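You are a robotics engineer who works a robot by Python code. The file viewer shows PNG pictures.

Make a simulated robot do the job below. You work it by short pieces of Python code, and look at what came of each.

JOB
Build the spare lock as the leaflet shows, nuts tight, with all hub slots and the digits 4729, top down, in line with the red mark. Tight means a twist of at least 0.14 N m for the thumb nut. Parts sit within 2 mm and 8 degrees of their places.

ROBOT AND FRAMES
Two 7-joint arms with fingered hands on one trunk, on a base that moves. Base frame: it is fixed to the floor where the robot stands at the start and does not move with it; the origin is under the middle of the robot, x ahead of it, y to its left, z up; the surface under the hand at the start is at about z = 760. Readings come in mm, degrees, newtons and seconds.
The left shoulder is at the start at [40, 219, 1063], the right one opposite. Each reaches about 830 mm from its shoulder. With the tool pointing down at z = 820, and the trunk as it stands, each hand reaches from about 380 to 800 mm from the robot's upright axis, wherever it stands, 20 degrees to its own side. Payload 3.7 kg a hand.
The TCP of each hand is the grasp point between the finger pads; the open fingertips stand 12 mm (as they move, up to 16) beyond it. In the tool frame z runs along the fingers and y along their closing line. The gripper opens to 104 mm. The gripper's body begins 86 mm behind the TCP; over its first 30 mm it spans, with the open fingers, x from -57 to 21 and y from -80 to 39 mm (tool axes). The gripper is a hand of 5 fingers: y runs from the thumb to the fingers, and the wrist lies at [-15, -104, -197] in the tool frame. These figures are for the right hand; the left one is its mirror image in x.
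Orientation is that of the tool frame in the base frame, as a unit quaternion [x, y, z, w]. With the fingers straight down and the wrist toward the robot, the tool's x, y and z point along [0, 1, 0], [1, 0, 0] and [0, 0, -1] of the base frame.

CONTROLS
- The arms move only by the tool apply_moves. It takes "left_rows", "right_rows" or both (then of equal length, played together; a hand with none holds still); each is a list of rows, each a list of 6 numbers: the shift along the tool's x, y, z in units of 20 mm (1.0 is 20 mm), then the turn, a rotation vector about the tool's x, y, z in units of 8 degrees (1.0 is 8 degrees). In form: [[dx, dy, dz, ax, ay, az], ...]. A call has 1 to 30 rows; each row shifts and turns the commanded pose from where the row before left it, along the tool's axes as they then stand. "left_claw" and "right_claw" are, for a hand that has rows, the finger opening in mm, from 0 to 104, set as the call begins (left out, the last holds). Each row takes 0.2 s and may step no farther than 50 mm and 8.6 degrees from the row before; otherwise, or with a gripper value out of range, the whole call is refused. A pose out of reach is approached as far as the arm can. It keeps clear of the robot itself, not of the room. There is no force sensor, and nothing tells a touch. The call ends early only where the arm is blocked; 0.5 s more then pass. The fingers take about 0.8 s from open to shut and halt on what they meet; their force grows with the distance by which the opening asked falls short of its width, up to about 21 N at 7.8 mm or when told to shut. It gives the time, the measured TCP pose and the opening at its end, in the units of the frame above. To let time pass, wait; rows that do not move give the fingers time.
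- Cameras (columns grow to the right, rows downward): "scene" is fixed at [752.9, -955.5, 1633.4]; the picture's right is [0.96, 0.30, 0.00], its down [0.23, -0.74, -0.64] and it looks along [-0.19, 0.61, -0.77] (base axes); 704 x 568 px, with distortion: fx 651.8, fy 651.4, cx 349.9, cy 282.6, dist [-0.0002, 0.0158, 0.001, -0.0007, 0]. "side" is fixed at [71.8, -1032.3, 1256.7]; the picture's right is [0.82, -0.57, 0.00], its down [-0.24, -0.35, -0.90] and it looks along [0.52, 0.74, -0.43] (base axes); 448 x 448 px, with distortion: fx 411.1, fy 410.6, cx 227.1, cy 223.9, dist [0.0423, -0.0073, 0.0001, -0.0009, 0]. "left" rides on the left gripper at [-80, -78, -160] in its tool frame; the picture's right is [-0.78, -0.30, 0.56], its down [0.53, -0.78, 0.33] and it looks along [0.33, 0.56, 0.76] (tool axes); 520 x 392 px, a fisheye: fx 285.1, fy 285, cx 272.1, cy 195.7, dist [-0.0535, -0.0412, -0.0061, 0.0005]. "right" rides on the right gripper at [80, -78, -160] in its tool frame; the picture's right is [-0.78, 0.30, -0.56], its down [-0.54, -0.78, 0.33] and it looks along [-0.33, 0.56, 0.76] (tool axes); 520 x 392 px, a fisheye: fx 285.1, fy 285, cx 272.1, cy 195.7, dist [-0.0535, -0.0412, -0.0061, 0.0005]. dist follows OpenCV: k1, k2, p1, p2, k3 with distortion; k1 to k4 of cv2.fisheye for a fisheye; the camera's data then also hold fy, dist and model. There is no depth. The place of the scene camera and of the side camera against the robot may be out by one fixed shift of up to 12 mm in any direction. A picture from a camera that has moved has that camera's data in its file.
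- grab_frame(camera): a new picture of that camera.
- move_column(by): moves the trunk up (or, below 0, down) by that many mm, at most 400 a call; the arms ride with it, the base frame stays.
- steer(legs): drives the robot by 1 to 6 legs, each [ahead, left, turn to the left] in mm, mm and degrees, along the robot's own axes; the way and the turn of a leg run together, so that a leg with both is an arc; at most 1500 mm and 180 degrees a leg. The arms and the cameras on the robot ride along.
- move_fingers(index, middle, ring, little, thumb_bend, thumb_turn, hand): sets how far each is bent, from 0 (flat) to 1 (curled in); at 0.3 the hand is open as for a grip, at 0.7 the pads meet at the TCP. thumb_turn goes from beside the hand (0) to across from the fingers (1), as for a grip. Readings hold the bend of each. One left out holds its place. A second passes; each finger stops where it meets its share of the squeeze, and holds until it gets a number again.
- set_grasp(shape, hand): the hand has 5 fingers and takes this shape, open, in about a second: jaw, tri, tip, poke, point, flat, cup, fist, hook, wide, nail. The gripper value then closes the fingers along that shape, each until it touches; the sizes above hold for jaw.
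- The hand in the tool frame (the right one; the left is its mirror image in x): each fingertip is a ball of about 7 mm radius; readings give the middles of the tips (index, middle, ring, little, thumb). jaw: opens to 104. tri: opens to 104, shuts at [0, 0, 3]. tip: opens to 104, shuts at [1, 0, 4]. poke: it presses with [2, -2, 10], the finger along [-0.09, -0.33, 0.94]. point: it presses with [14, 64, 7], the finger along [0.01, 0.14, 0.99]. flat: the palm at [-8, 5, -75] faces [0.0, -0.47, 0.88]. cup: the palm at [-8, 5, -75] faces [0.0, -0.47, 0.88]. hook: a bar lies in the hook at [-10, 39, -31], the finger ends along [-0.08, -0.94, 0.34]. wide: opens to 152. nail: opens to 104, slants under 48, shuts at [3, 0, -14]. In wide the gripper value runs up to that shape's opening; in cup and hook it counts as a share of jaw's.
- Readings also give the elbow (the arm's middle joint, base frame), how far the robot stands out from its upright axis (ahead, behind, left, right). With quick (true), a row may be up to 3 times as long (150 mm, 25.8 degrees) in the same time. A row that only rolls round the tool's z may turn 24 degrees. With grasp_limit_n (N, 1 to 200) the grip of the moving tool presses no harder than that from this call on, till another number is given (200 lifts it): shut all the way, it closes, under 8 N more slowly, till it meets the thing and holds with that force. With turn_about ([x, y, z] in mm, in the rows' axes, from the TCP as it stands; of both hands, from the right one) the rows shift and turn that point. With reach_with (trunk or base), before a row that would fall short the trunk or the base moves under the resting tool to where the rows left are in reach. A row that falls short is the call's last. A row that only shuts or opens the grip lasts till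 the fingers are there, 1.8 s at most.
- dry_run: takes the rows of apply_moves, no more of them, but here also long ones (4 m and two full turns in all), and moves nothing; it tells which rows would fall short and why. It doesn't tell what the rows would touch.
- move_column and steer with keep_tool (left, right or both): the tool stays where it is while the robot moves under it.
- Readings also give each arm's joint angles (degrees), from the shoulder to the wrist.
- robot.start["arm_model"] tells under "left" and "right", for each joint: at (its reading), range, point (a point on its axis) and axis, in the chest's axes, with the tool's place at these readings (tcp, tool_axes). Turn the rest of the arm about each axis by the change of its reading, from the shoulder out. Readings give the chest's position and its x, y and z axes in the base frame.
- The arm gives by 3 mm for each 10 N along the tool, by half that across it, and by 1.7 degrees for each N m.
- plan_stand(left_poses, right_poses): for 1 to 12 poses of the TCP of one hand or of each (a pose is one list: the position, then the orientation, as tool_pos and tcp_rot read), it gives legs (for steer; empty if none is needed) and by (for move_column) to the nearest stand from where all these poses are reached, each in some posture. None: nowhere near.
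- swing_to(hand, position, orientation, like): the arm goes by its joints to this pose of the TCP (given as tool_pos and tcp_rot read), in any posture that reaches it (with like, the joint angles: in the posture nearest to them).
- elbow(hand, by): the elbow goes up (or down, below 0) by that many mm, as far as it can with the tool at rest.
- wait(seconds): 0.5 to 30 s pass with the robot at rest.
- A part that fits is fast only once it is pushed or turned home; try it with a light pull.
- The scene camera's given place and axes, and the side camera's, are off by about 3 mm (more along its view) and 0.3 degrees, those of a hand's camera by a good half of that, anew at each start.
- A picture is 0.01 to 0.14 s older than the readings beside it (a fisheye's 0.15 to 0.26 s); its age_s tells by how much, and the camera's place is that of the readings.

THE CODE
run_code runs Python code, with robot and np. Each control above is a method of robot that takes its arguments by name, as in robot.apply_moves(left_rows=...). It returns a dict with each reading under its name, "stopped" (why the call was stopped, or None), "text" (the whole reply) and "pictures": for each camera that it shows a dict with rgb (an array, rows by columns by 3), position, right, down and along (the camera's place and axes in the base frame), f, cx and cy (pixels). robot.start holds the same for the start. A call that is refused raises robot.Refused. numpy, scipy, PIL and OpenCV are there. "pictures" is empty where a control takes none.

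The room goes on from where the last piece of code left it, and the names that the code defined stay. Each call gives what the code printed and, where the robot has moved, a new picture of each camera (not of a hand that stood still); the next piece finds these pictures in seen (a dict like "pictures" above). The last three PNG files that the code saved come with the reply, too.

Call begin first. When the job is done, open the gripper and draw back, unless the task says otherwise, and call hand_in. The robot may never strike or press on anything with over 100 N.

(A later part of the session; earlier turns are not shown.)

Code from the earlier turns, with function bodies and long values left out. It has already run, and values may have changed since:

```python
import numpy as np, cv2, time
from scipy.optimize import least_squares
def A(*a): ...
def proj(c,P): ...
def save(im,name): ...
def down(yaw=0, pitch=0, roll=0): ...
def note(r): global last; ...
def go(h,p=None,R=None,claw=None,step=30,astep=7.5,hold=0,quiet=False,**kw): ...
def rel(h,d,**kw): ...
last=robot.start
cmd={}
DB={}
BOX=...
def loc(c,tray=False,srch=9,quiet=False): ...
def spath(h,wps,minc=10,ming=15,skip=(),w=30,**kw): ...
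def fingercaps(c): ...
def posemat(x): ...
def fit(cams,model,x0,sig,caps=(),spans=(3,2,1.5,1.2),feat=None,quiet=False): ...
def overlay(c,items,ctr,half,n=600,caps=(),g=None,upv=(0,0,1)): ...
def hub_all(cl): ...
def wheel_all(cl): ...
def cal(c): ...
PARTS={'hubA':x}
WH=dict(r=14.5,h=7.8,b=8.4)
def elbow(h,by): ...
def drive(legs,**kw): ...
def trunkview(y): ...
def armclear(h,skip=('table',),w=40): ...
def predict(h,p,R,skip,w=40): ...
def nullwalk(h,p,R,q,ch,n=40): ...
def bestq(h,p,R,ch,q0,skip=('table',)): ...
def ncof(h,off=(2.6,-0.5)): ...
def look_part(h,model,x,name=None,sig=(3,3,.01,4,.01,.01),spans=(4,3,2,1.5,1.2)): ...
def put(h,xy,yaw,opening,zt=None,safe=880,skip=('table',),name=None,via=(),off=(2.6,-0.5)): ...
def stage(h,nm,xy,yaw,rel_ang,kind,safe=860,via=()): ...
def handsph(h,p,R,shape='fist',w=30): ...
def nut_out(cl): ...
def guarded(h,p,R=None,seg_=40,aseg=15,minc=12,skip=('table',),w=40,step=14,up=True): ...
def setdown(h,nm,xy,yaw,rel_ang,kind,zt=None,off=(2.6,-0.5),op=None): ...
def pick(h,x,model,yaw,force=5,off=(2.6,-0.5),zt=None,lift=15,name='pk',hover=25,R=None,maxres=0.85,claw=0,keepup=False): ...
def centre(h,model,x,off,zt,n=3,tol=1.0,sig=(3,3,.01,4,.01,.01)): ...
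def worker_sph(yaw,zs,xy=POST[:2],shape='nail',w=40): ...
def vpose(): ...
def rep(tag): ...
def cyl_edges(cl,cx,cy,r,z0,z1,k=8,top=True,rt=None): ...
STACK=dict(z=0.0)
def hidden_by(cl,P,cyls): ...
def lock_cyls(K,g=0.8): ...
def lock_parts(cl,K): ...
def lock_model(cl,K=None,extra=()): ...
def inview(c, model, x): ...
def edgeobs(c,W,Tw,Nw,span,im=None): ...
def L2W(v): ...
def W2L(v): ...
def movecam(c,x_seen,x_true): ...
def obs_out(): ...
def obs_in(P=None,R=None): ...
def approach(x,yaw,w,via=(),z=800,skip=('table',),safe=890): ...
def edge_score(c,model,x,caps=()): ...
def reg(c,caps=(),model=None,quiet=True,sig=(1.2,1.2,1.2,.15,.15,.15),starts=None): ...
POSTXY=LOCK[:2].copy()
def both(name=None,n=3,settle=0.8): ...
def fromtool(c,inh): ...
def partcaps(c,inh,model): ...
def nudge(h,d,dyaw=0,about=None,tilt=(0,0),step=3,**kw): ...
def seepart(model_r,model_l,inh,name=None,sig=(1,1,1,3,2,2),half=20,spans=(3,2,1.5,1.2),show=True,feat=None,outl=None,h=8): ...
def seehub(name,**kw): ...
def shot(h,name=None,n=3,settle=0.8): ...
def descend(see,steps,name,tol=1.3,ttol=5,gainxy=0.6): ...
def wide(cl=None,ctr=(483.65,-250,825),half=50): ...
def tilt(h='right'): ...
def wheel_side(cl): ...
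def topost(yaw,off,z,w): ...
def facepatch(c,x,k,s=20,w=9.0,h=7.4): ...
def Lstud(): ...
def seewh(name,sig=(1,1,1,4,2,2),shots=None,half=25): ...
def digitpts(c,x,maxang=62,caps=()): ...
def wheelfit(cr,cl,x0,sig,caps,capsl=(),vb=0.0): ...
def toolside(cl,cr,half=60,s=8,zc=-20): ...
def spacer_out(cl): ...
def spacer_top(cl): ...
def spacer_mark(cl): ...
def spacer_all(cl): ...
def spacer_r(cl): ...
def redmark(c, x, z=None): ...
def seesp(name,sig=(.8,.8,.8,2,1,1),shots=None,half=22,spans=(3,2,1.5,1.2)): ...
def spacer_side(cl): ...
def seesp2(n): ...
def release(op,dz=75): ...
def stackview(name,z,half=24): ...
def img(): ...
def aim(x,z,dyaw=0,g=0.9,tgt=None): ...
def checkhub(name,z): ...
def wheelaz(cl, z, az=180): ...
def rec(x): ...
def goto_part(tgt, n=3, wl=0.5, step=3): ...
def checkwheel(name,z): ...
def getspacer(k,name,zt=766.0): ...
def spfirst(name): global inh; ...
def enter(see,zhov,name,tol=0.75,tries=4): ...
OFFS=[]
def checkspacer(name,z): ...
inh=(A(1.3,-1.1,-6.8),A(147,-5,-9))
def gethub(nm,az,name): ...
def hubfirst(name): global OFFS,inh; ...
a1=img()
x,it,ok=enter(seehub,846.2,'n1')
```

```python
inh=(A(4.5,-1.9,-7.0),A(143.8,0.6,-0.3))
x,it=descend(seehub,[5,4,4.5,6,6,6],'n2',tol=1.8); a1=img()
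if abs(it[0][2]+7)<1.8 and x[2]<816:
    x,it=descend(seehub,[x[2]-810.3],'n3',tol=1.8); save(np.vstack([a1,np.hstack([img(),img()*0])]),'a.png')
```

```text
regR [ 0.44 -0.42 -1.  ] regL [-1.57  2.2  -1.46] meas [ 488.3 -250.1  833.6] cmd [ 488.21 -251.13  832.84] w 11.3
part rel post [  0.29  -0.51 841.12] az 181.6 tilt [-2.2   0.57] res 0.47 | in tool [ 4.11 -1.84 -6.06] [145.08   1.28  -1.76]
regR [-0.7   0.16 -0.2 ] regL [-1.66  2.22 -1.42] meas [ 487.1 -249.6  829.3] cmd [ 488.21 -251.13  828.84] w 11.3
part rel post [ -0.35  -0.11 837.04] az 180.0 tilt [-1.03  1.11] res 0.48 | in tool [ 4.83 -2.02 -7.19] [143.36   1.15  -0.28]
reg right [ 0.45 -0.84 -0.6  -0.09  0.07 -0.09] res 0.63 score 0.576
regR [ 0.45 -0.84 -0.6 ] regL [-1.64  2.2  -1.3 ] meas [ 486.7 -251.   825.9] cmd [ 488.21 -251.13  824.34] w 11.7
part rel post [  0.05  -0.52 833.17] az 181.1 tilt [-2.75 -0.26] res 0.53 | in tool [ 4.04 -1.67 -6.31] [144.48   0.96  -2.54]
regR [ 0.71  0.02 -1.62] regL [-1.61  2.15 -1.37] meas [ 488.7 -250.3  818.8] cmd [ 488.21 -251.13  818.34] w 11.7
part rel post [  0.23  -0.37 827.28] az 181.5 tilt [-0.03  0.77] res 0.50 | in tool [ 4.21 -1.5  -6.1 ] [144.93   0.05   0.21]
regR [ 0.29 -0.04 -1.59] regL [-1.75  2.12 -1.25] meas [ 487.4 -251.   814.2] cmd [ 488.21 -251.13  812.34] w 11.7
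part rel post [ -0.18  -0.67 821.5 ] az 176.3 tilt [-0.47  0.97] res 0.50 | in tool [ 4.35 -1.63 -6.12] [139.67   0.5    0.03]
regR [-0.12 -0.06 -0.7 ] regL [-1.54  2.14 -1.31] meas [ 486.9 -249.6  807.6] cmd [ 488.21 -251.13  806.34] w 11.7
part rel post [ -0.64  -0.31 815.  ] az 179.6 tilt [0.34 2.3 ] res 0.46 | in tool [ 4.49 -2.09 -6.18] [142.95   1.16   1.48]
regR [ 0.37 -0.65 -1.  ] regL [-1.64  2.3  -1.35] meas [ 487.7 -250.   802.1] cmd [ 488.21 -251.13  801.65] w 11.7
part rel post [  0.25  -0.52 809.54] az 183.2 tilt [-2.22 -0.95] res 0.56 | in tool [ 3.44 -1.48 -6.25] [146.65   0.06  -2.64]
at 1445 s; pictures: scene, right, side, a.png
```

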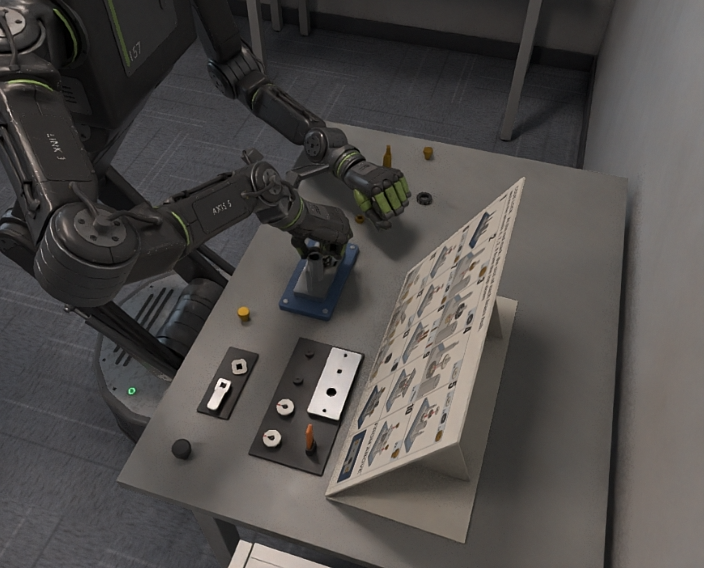

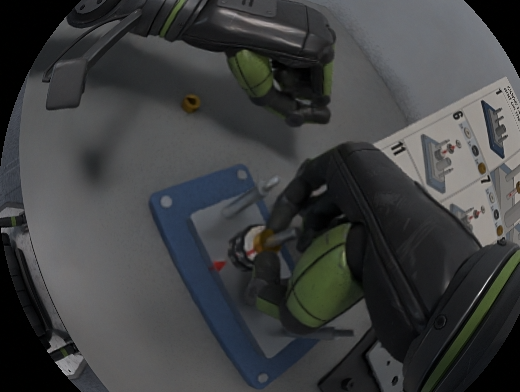

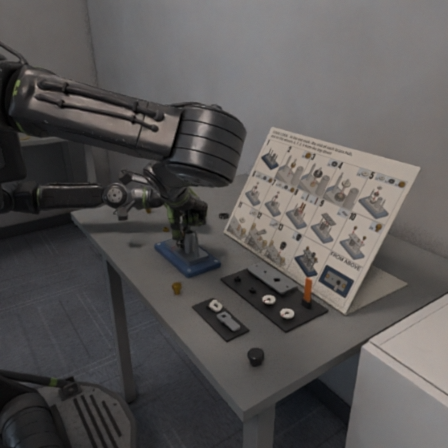

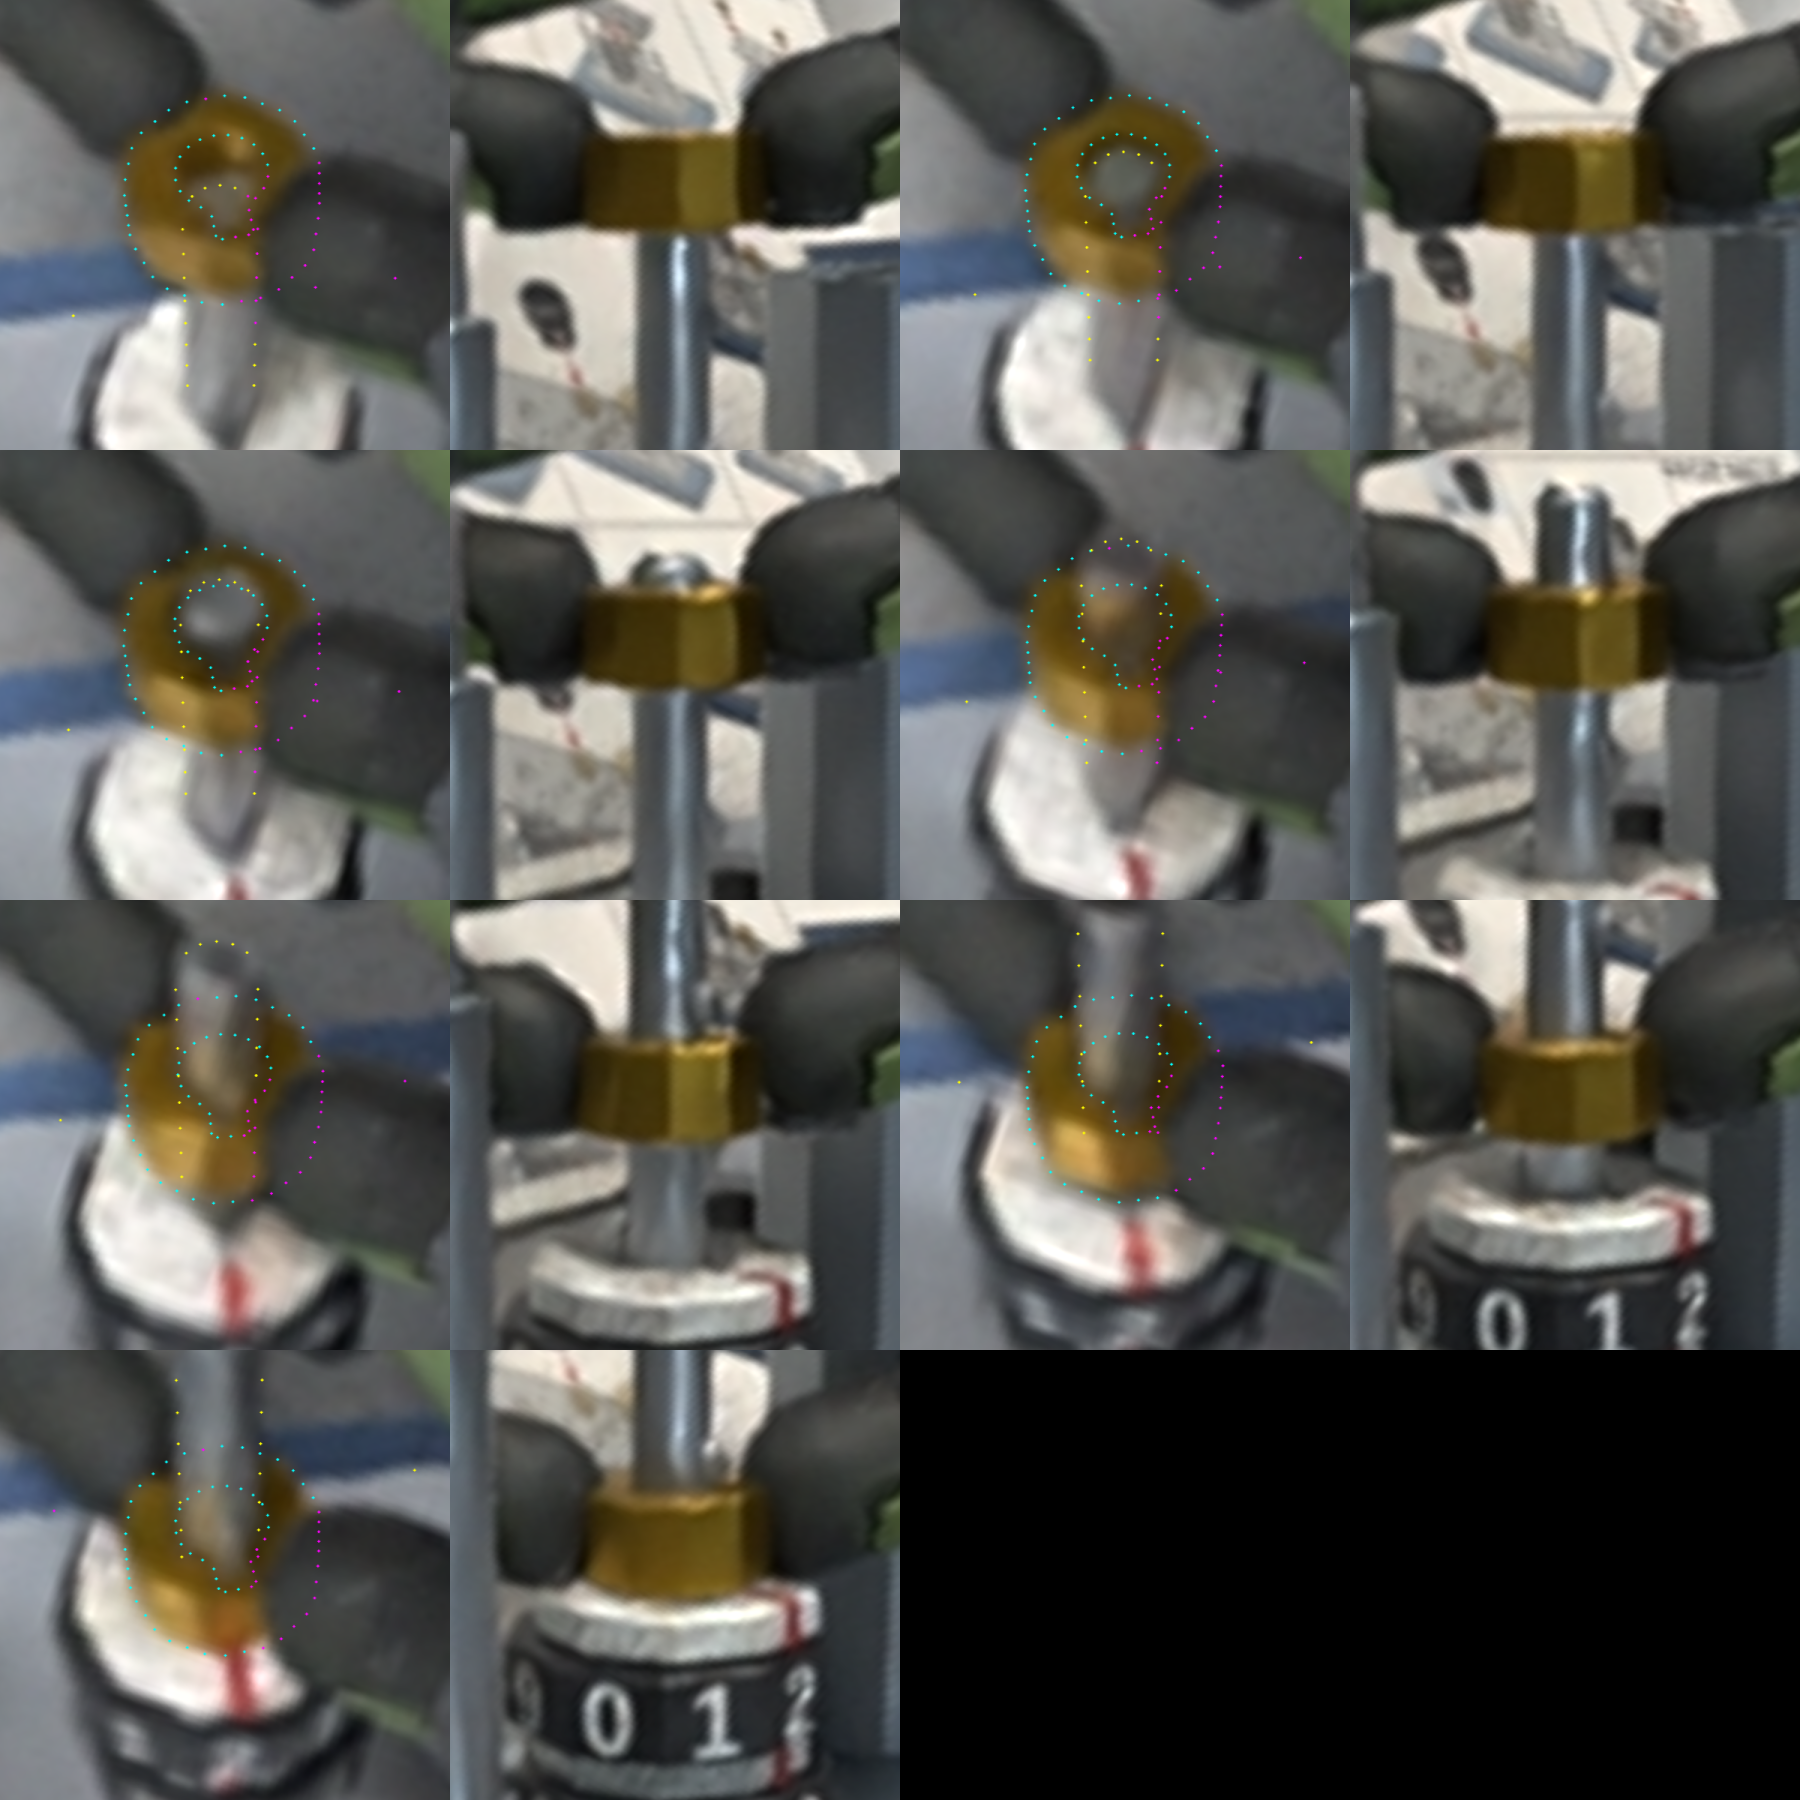

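```python
release(21,55)
xh,cr,cl=checkhub('j6',809.1); wheelaz(cl,785.2); wheelaz(cl,797.2); save(img(),'c.png')
STACK['z']=32.0
def getwheel(nm,az,name):
    rel('right',[0,0,890-cmd['right'][0][2]],quiet=True); obs_out()
    x=PARTS[nm].copy(); x[3]=az
    approach(x,az-143.5,40,z=790,safe=890); print(armclear('right',('table',),40))
    c,x=look_part('right',wheel_all,x,name+'a',sig=(4,4,.01,3,.01,.01)); az=0.6*az+0.4*x[3]; x[3]=az
    x=pick('right',x,wheel_all,az-143.5,name=name,off=(3.0,-1.0)); BOX.pop(nm,None); save(img(),'b.png')
def wheelfirst(name):
    global inh
    topost(36.8,(4,-1.5,-6),855,24); obs_in()
    inh=(A(4,-1.5,-6),A(143.5,-1,0)); return seewh(name,sig=(1.5,1.5,1.5,3,4,4))
if abs(xh[3]-179.5)<4.5:
    getwheel('whD',188,'wD'); x,it=wheelfirst('p0')
```

```text
fit [ 484.02 -247.4   809.32  184.58    0.     -0.  ] sd [0.12 0.1  0.08 1.75 0.01 0.01] res 0.53 n [43, 30]
wheel at [  0.06  -0.19 785.23] az 179.4 from 4 digits
wheel at [  0.33  -0.03 797.01] az 175.8 from 3 digits
at 1451 s; pictures: scene, right, side, a.png, c.png
```

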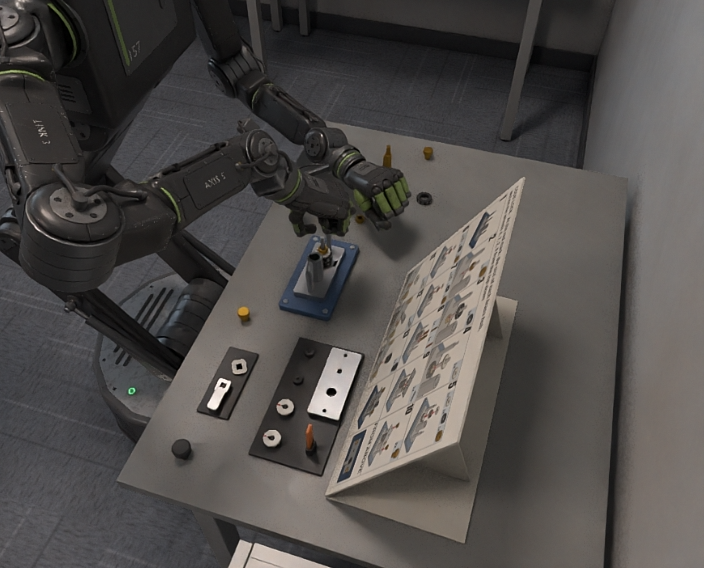

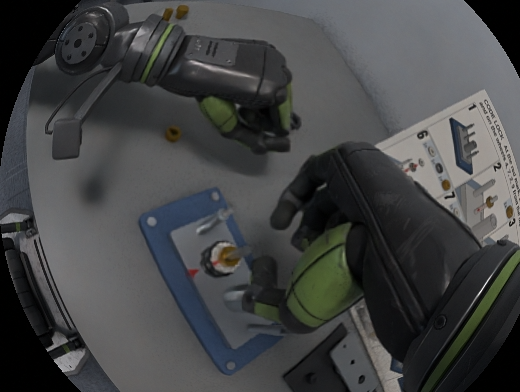

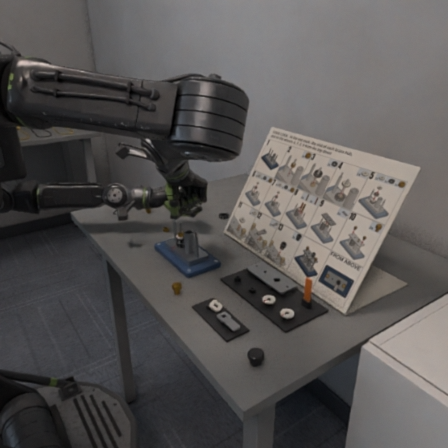

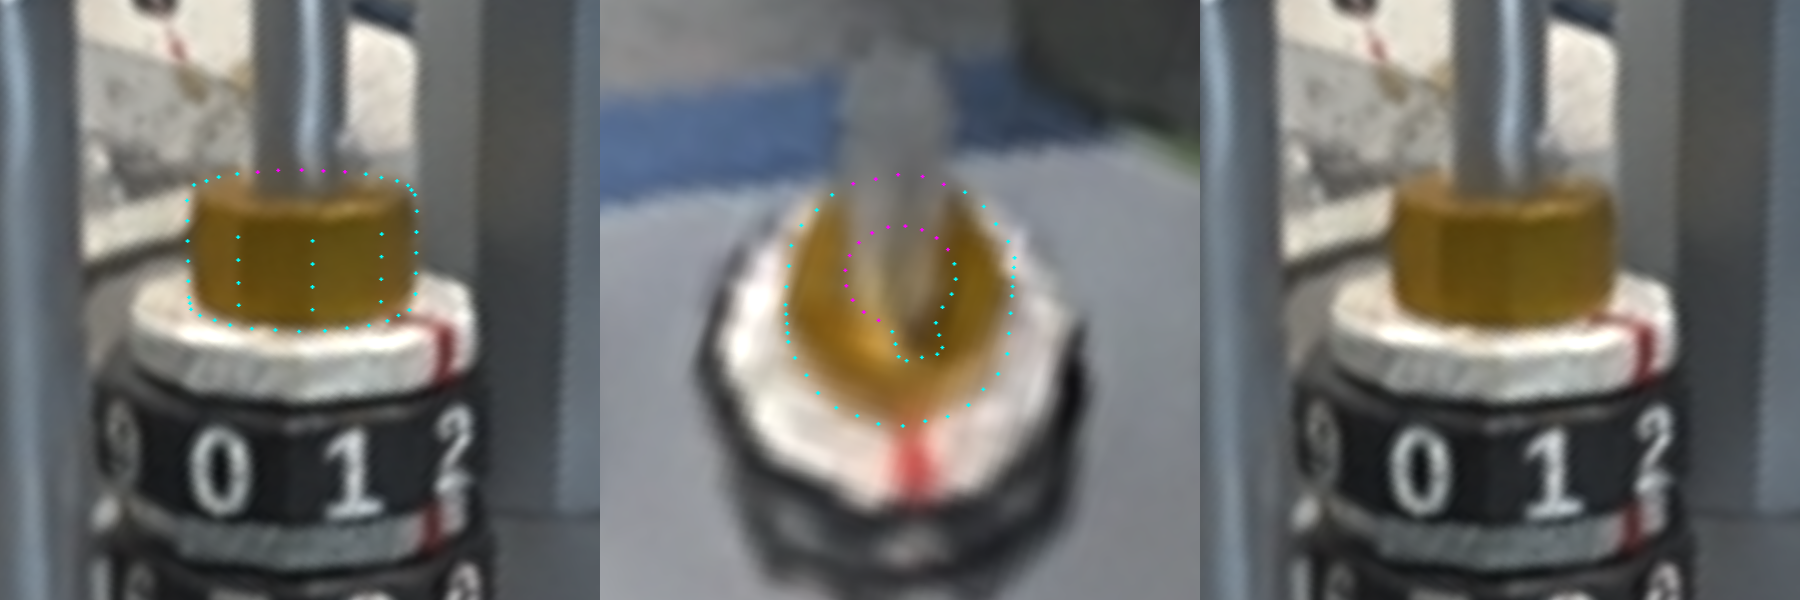

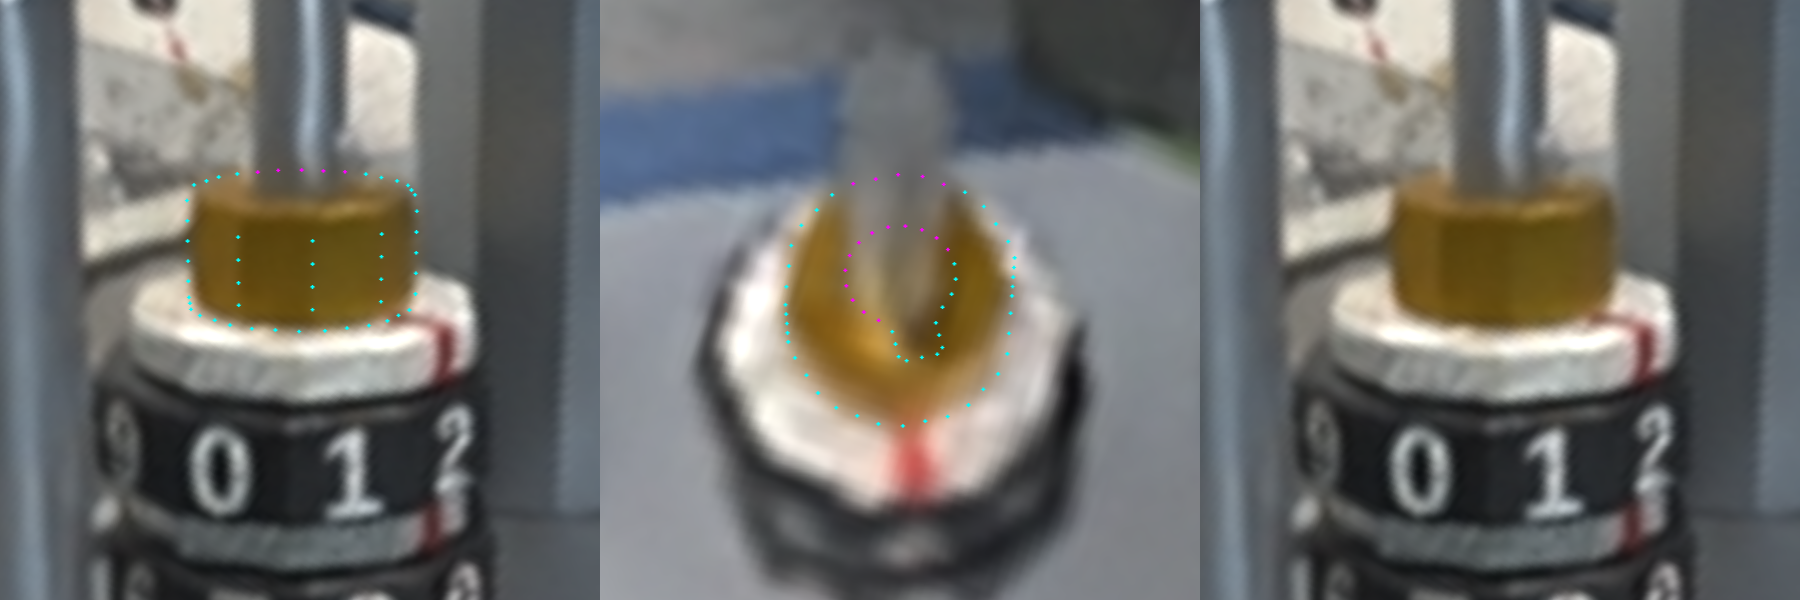

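```python
R=down(41); p=A(*POSTXY,809.3)-R@A(3.6,-1.6,-6.6)+A(0.6,-0.4,0)
go('right',A(*p[:2],850),R,quiet=True); go('right',A(*p[:2],820),step=6,quiet=True)
cr,cl=both('q0'); cr=reg(cr,caps=fingercaps(cr)); e=A(*xh[:2],0)-(cr['tool'][0]+cr['tool'][1]@A(3.3,-1.4,0)); e[2]=0; print('miss',e,cr['tool'][0],cmd['right'][0])
go('right',A(*(cmd['right'][0]+0.7*e)[:2],802.6),step=3,quiet=True)
cr,cl=both('q1'); cr=reg(cr,caps=fingercaps(cr)); cl=reg(cl); print(cr['tool'][0], cr['tool'][1].T@(xh[:3]-cr['tool'][0]))
save(np.hstack([overlay(cl,[],xh[:3],25,600),overlay(cr,[],xh[:3],25,600)]),'a.png')
```

```text
miss [-0.4  -0.97  0.  ] [ 487.64 -248.    820.68] [ 487.82 -249.07  820.  ]
[ 485.77 -248.82  804.97] [ 2.23 -0.41 -4.35]
at 1458 s; pictures: scene, right, side, a.png
```

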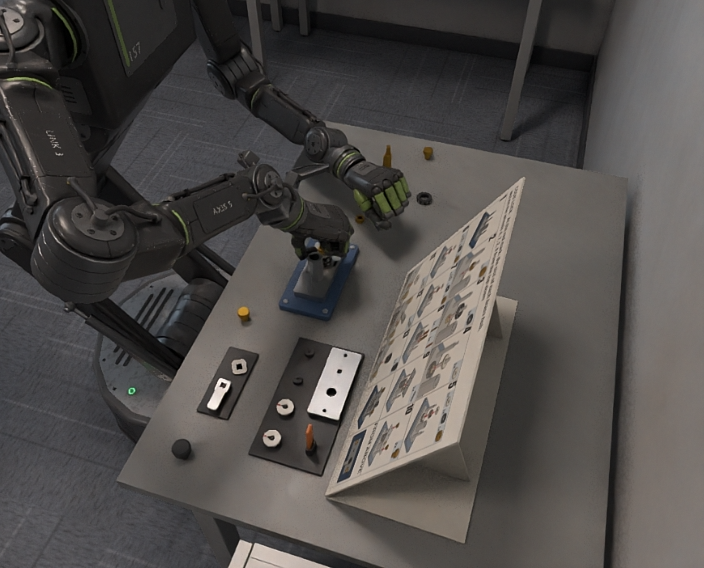

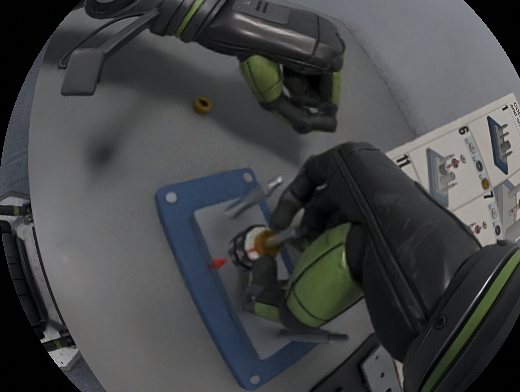

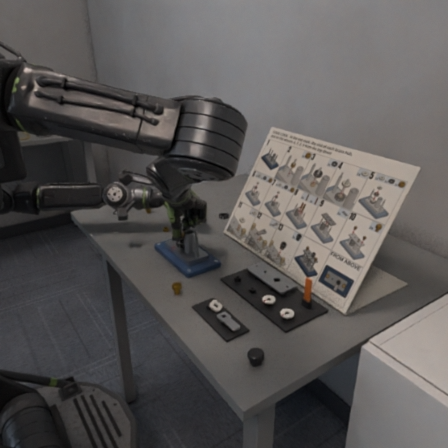

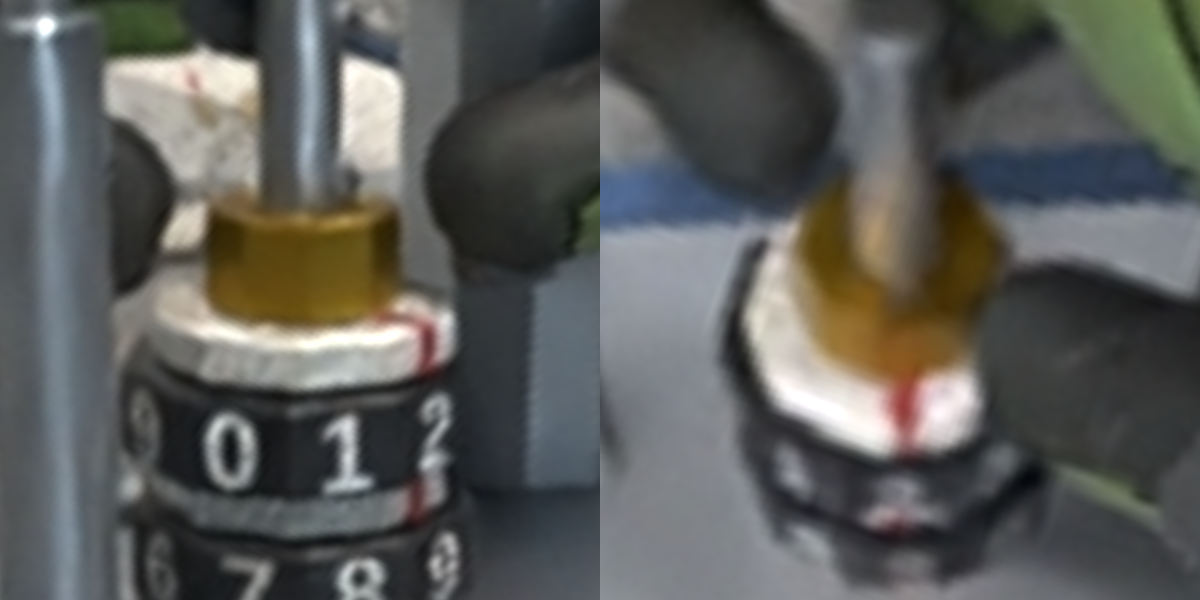

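```python
rel('right',[1.2,-0.1,-1.6],step=2,quiet=True)
go('right',claw=0,grasp_limit_n=5,quiet=True); note(robot.wait(seconds=0.6))
inh=(A(3.3,-1.5,-6.0),A(143.5,0,0))
x,it=seehub('q2'); a1=img()
nudge('right',[0,0,0],-4.8,about=inh[0],astep=2.5)
x,it=seehub('q3'); save(np.vstack([a1,img()]),'a.png')
```

```text
regR [ 0.17 -0.62 -0.75] regL [-1.64  2.28 -1.35] meas [ 487.1 -250.4  802.4] cmd [ 488.74 -249.84  801.  ] w 10.9
part rel post [  0.25  -0.62 809.68] az 184.5 tilt [-2.    0.12] res 0.50 | in tool [ 3.35 -1.28 -6.11] [143.5    1.08  -1.71]
regR [-0.43 -0.75 -0.74] regL [-1.76  2.35 -1.27] meas [ 487.5 -250.2  802.5] cmd [ 488.6  -250.12  801.  ] w 10.9
part rel post [  0.84  -0.06 809.43] az 182.2 tilt [-1.66  0.18] res 0.52 | in tool [ 3.44 -1.22 -6.18] [146.1    0.56  -1.38]
at 1463 s; pictures: scene, right, side, a.png
```

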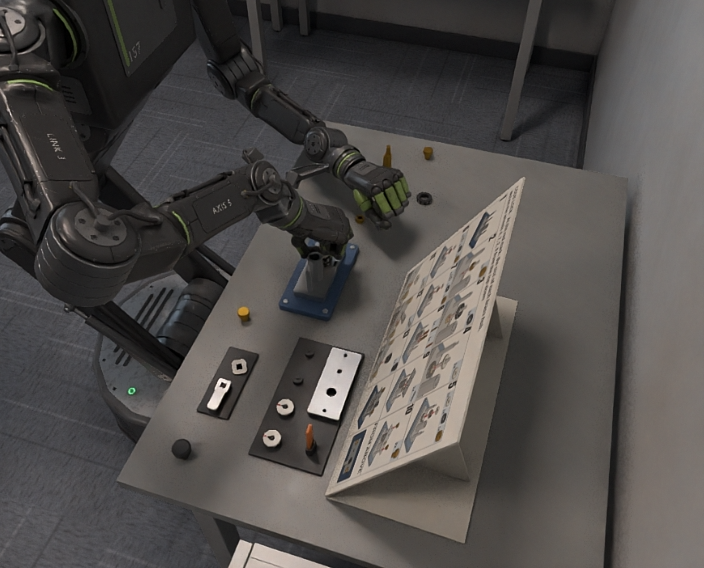

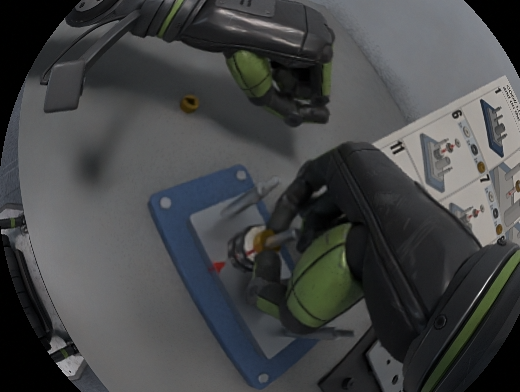

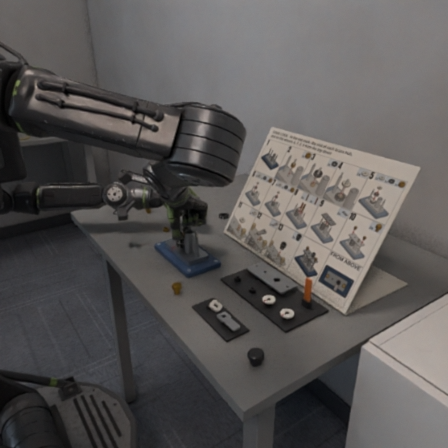

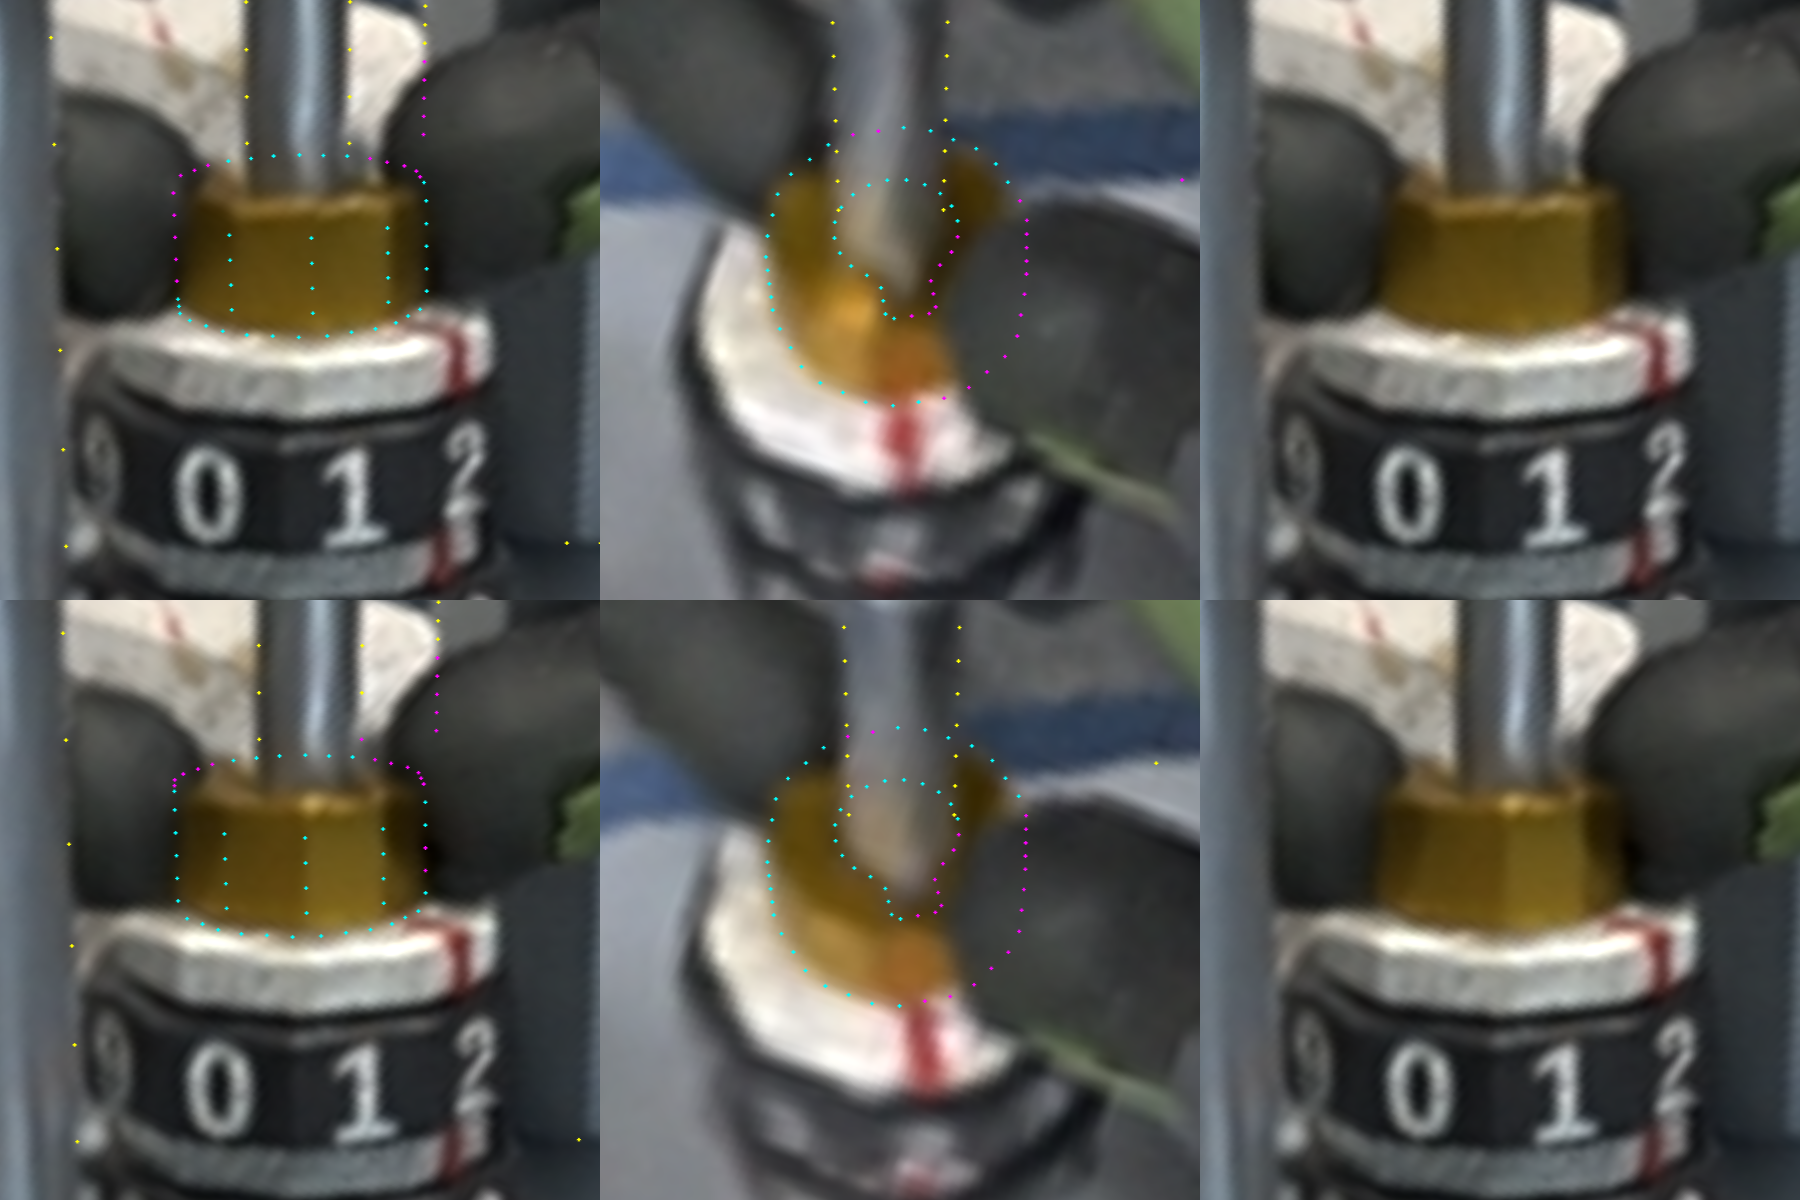

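```python
def wheelaz(cl,z,az=180):
    x=A(*POSTXY,z,az,0,0)
    for i in range(3):
        D,_=digitpts(cl,x,caps=Lstud(),maxang=66)
        def f(y):
            p,R=posemat(A(*y[:4],0,0)); r=[(y-A(*POSTXY,z,az))/A(.9,.9,.6,10)]
            for k,uv,u,v,ang in D:
                a=np.radians(36*k); r.append((proj(cl,(p+R@A(np.cos(a)*WH['r'],np.sin(a)*WH['r'],WH['h']/2))[None])[0]-uv)/0.15)
            return np.concatenate(r)
        x[:4]=least_squares(f,x[:4]).x
    print('wheel at',x[:3]-A(*POSTXY,0),'az %.1f'%x[3],'from',len(D),'digits'); return x
nudge('right',[-0.3,0,0],-2.0,about=inh[0],astep=2)
release(21,50)
xh,cr,cl=checkhub('j7',809.1); wheelaz(cl,785.2); wheelaz(cl,797.2)
```

```text
fit [ 484.27 -247.1   809.23  182.73   -0.     -0.  ] sd [0.13 0.09 0.09 1.67 0.01 0.01] res 0.44 n [36, 36]
wheel at [  0.16  -0.27 785.14] az 179.6 from 4 digits
wheel at [  0.56  -0.55 796.79] az 175.3 from 3 digits
at 1470 s; pictures: scene, right, side, a.png
```

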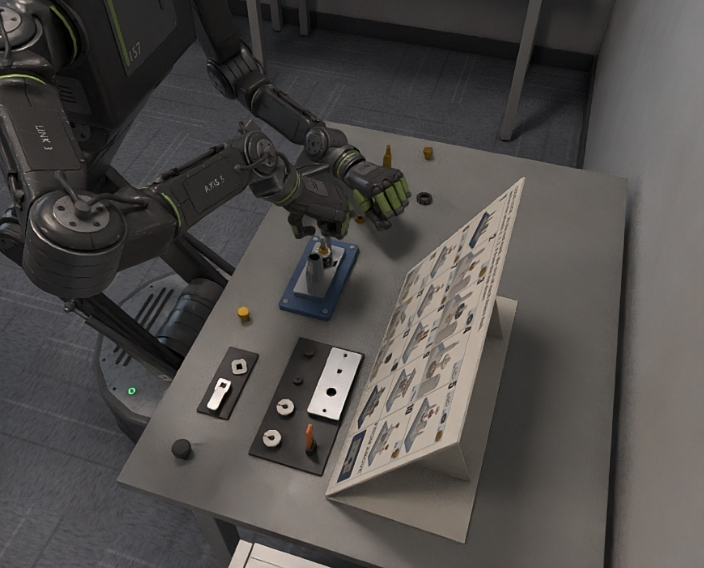

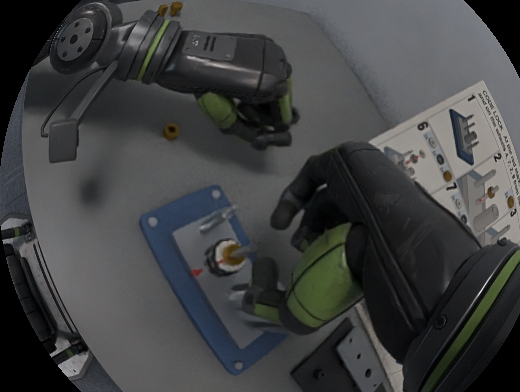

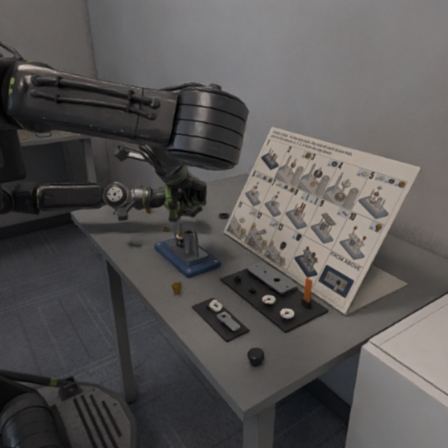

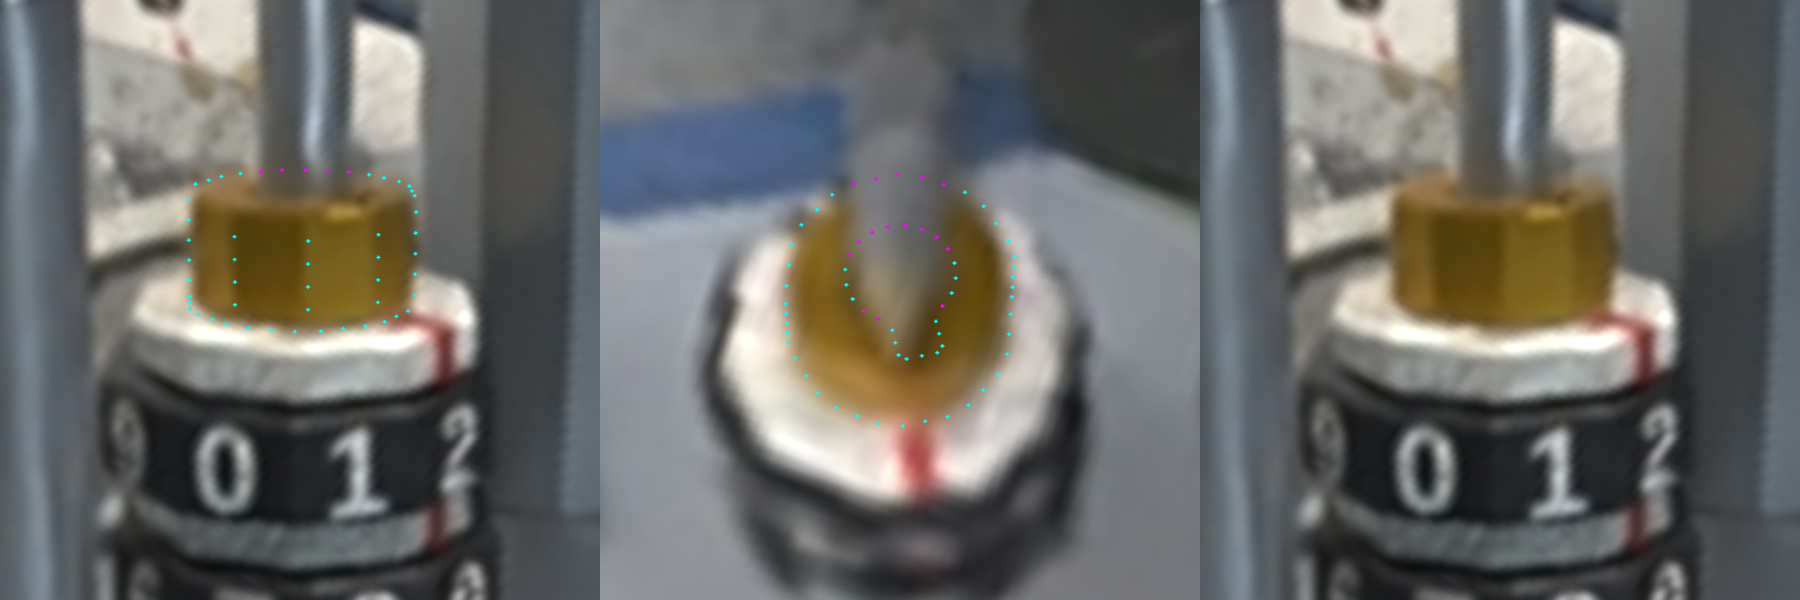

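```python
getwheel('whD',188,'wD'); x,it=wheelfirst('p0')
```

```text
clear 10 leaf, gap 318; every row is in reach
right at [ 687.9 -128.   787.9] err [-0.94 -1.5  -2.1 ] [-0.32  0.13 -0.15] w 40.7 t 1479.7
(np.float64(9.809965533834266), 'leaf')
fit [ 688.78 -126.76  760.    184.4    -0.      0.  ] sd [0.1  0.07 0.01 1.36 0.01 0.01] res 0.50 n [78]
fit [ 688.91 -126.59  760.    187.07   -0.      0.  ] sd [0.08 0.07 0.01 1.3  0.01 0.01] res 0.50 n [81]
fit [ 688.2  -127.71  760.    186.18   -0.      0.  ] sd [0.08 0.06 0.01 1.25 0.01 0.01] res 0.52 n [77]
fit [ 689.75 -126.14  760.    189.58   -0.      0.  ] sd [0.09 0.07 0.01 1.27 0.01 0.01] res 0.44 n [68]
fit [ 688.25 -126.21  760.    189.29   -0.      0.  ] sd [0.08 0.07 0.01 1.33 0.01 0.01] res 0.48 n [69]
last miss (tool) [-0.25 -0.79  0.  ] yaw 43.059254326874424 part 189.29265479397282
right at [ 692.7 -129.3  752.2] err [ 0.13 -0.88  0.16] [-0.42  0.18  0.02] w 25.1 t 1489.9
width 23.0 [  3.1  18.6 -13.4   2.4 -20.5 -14.7]
Traceback (most recent call last):
  File "code174", line 2, in <module>
    getwheel('whD',188,'wD'); x,it=wheelfirst('p0')
                                   ~~~~~~~~~~^^^^^^
  File "code170", line 13, in wheelfirst
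    topost(36.8,(4,-1.5,-6),855,24); obs_in()
    ~~~~~~^^^^^^^^^^^^^^^^^^^^^^^^^
  File "code121", line 5, in topost
    spath('right',[(A(*cmd['right'][0][:2],max(885,cmd['right'][0][2])),None),(A(*p[:2],885),R)],step=20,w=w,skip=('table',))
    ~~~~~^^^^^^^^^^^^^^^^^^^^^^^^^^^^^^^^^^^^^^^^^^^^^^^^^^^^^^^^^^^^^^^^^^^^^^^^^^^^^^^^^^^^^^^^^^^^^^^^^^^^^^^^^^^^^^^^^^^^
  File "code32", line 5, in spath
    if 'every row' not in t or cl_<minc or gp<ming: raise RuntimeError('path refused: '+t)
                                                    ^^^^^^^^^^^^^^^^^^^^^^^^^^^^^^^^^^^^^^
RuntimeError: path refused: clear 6 leaf, gap 318; every row is in reach
at 1493 s; pictures: scene, right, left, side, a.png, b.png
```

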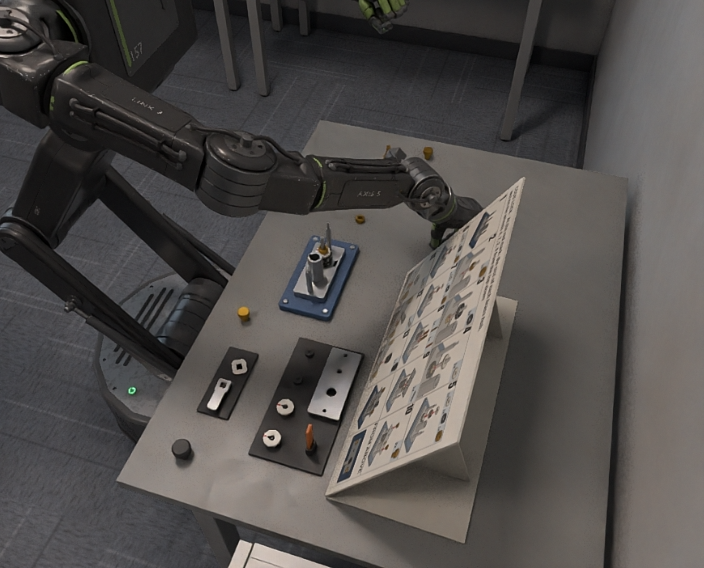

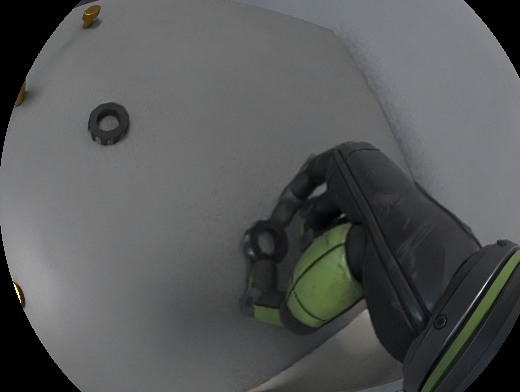

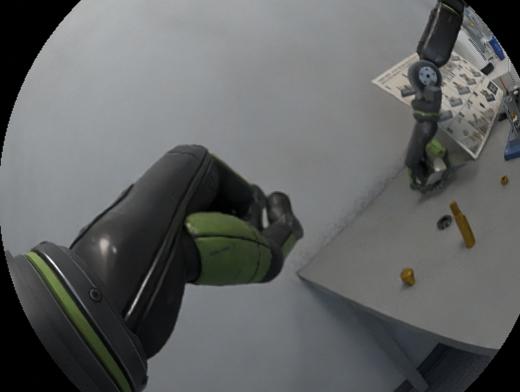

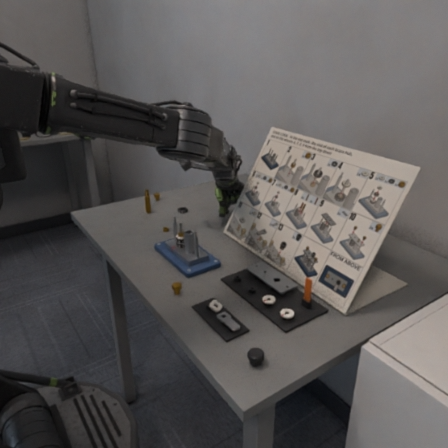

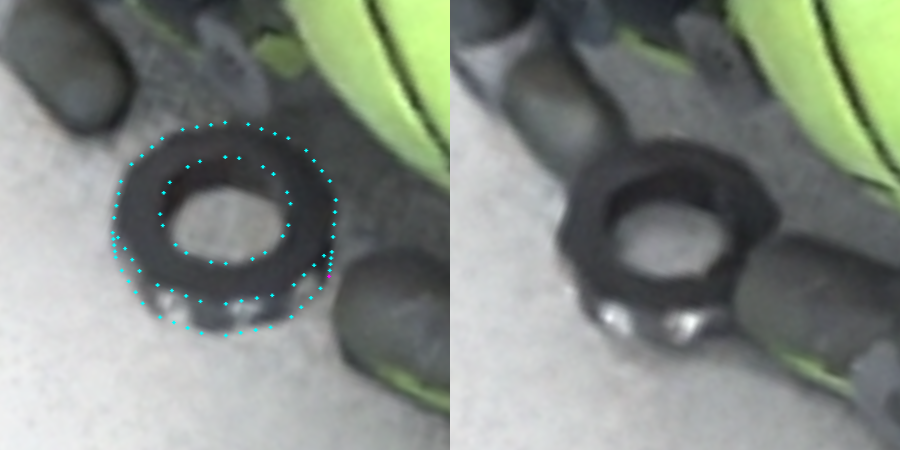

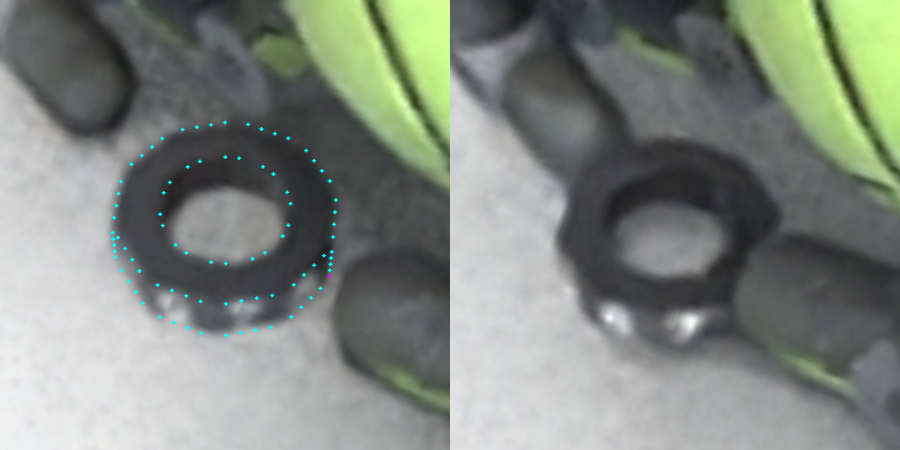

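```python
spath('right',[(cmd['right'][0]+A(-35,20,25),None),(A(620,-110,850),None)],w=24,skip=('table',),minc=4,step=15)
x,it=wheelfirst('p0')
print(loc(cal(DB['p0r'])) if False else '')
```

```text
clear 14 leaf, gap 293; every row is in reach
right at [ 620.  -110.5  848.6] err [-0.  -0.5 -1.4] [-0.32  0.14  0.06] w 23.0 t 1495.5
clear 47 lock, gap 298; every row is in reach
right at [ 486.1 -249.1  885. ] err [-1.15  0.2   0.  ] [-0.2   0.36 -0.03] w 23.0 t 1499.0
digits [(-3, 0.1, 0.02), (-2, 0.03, 0.0), (-1, -0.05, -0.03)]
regR [-0.78  0.11  1.02] regL [-0.83  0.3  -1.62] meas [ 487.1 -250.2  850.3] cmd [ 488.72 -250.03  848.34] w 22.8
part rel post [  0.36  -0.47 855.9 ] az 182.2 tilt [ 1.18 -1.75] res 0.45 | in tool [ 4.76 -1.36 -6.43] [145.38  -2.39  -0.31]
at 1509 s; pictures: scene, right, left, side, a.png
```

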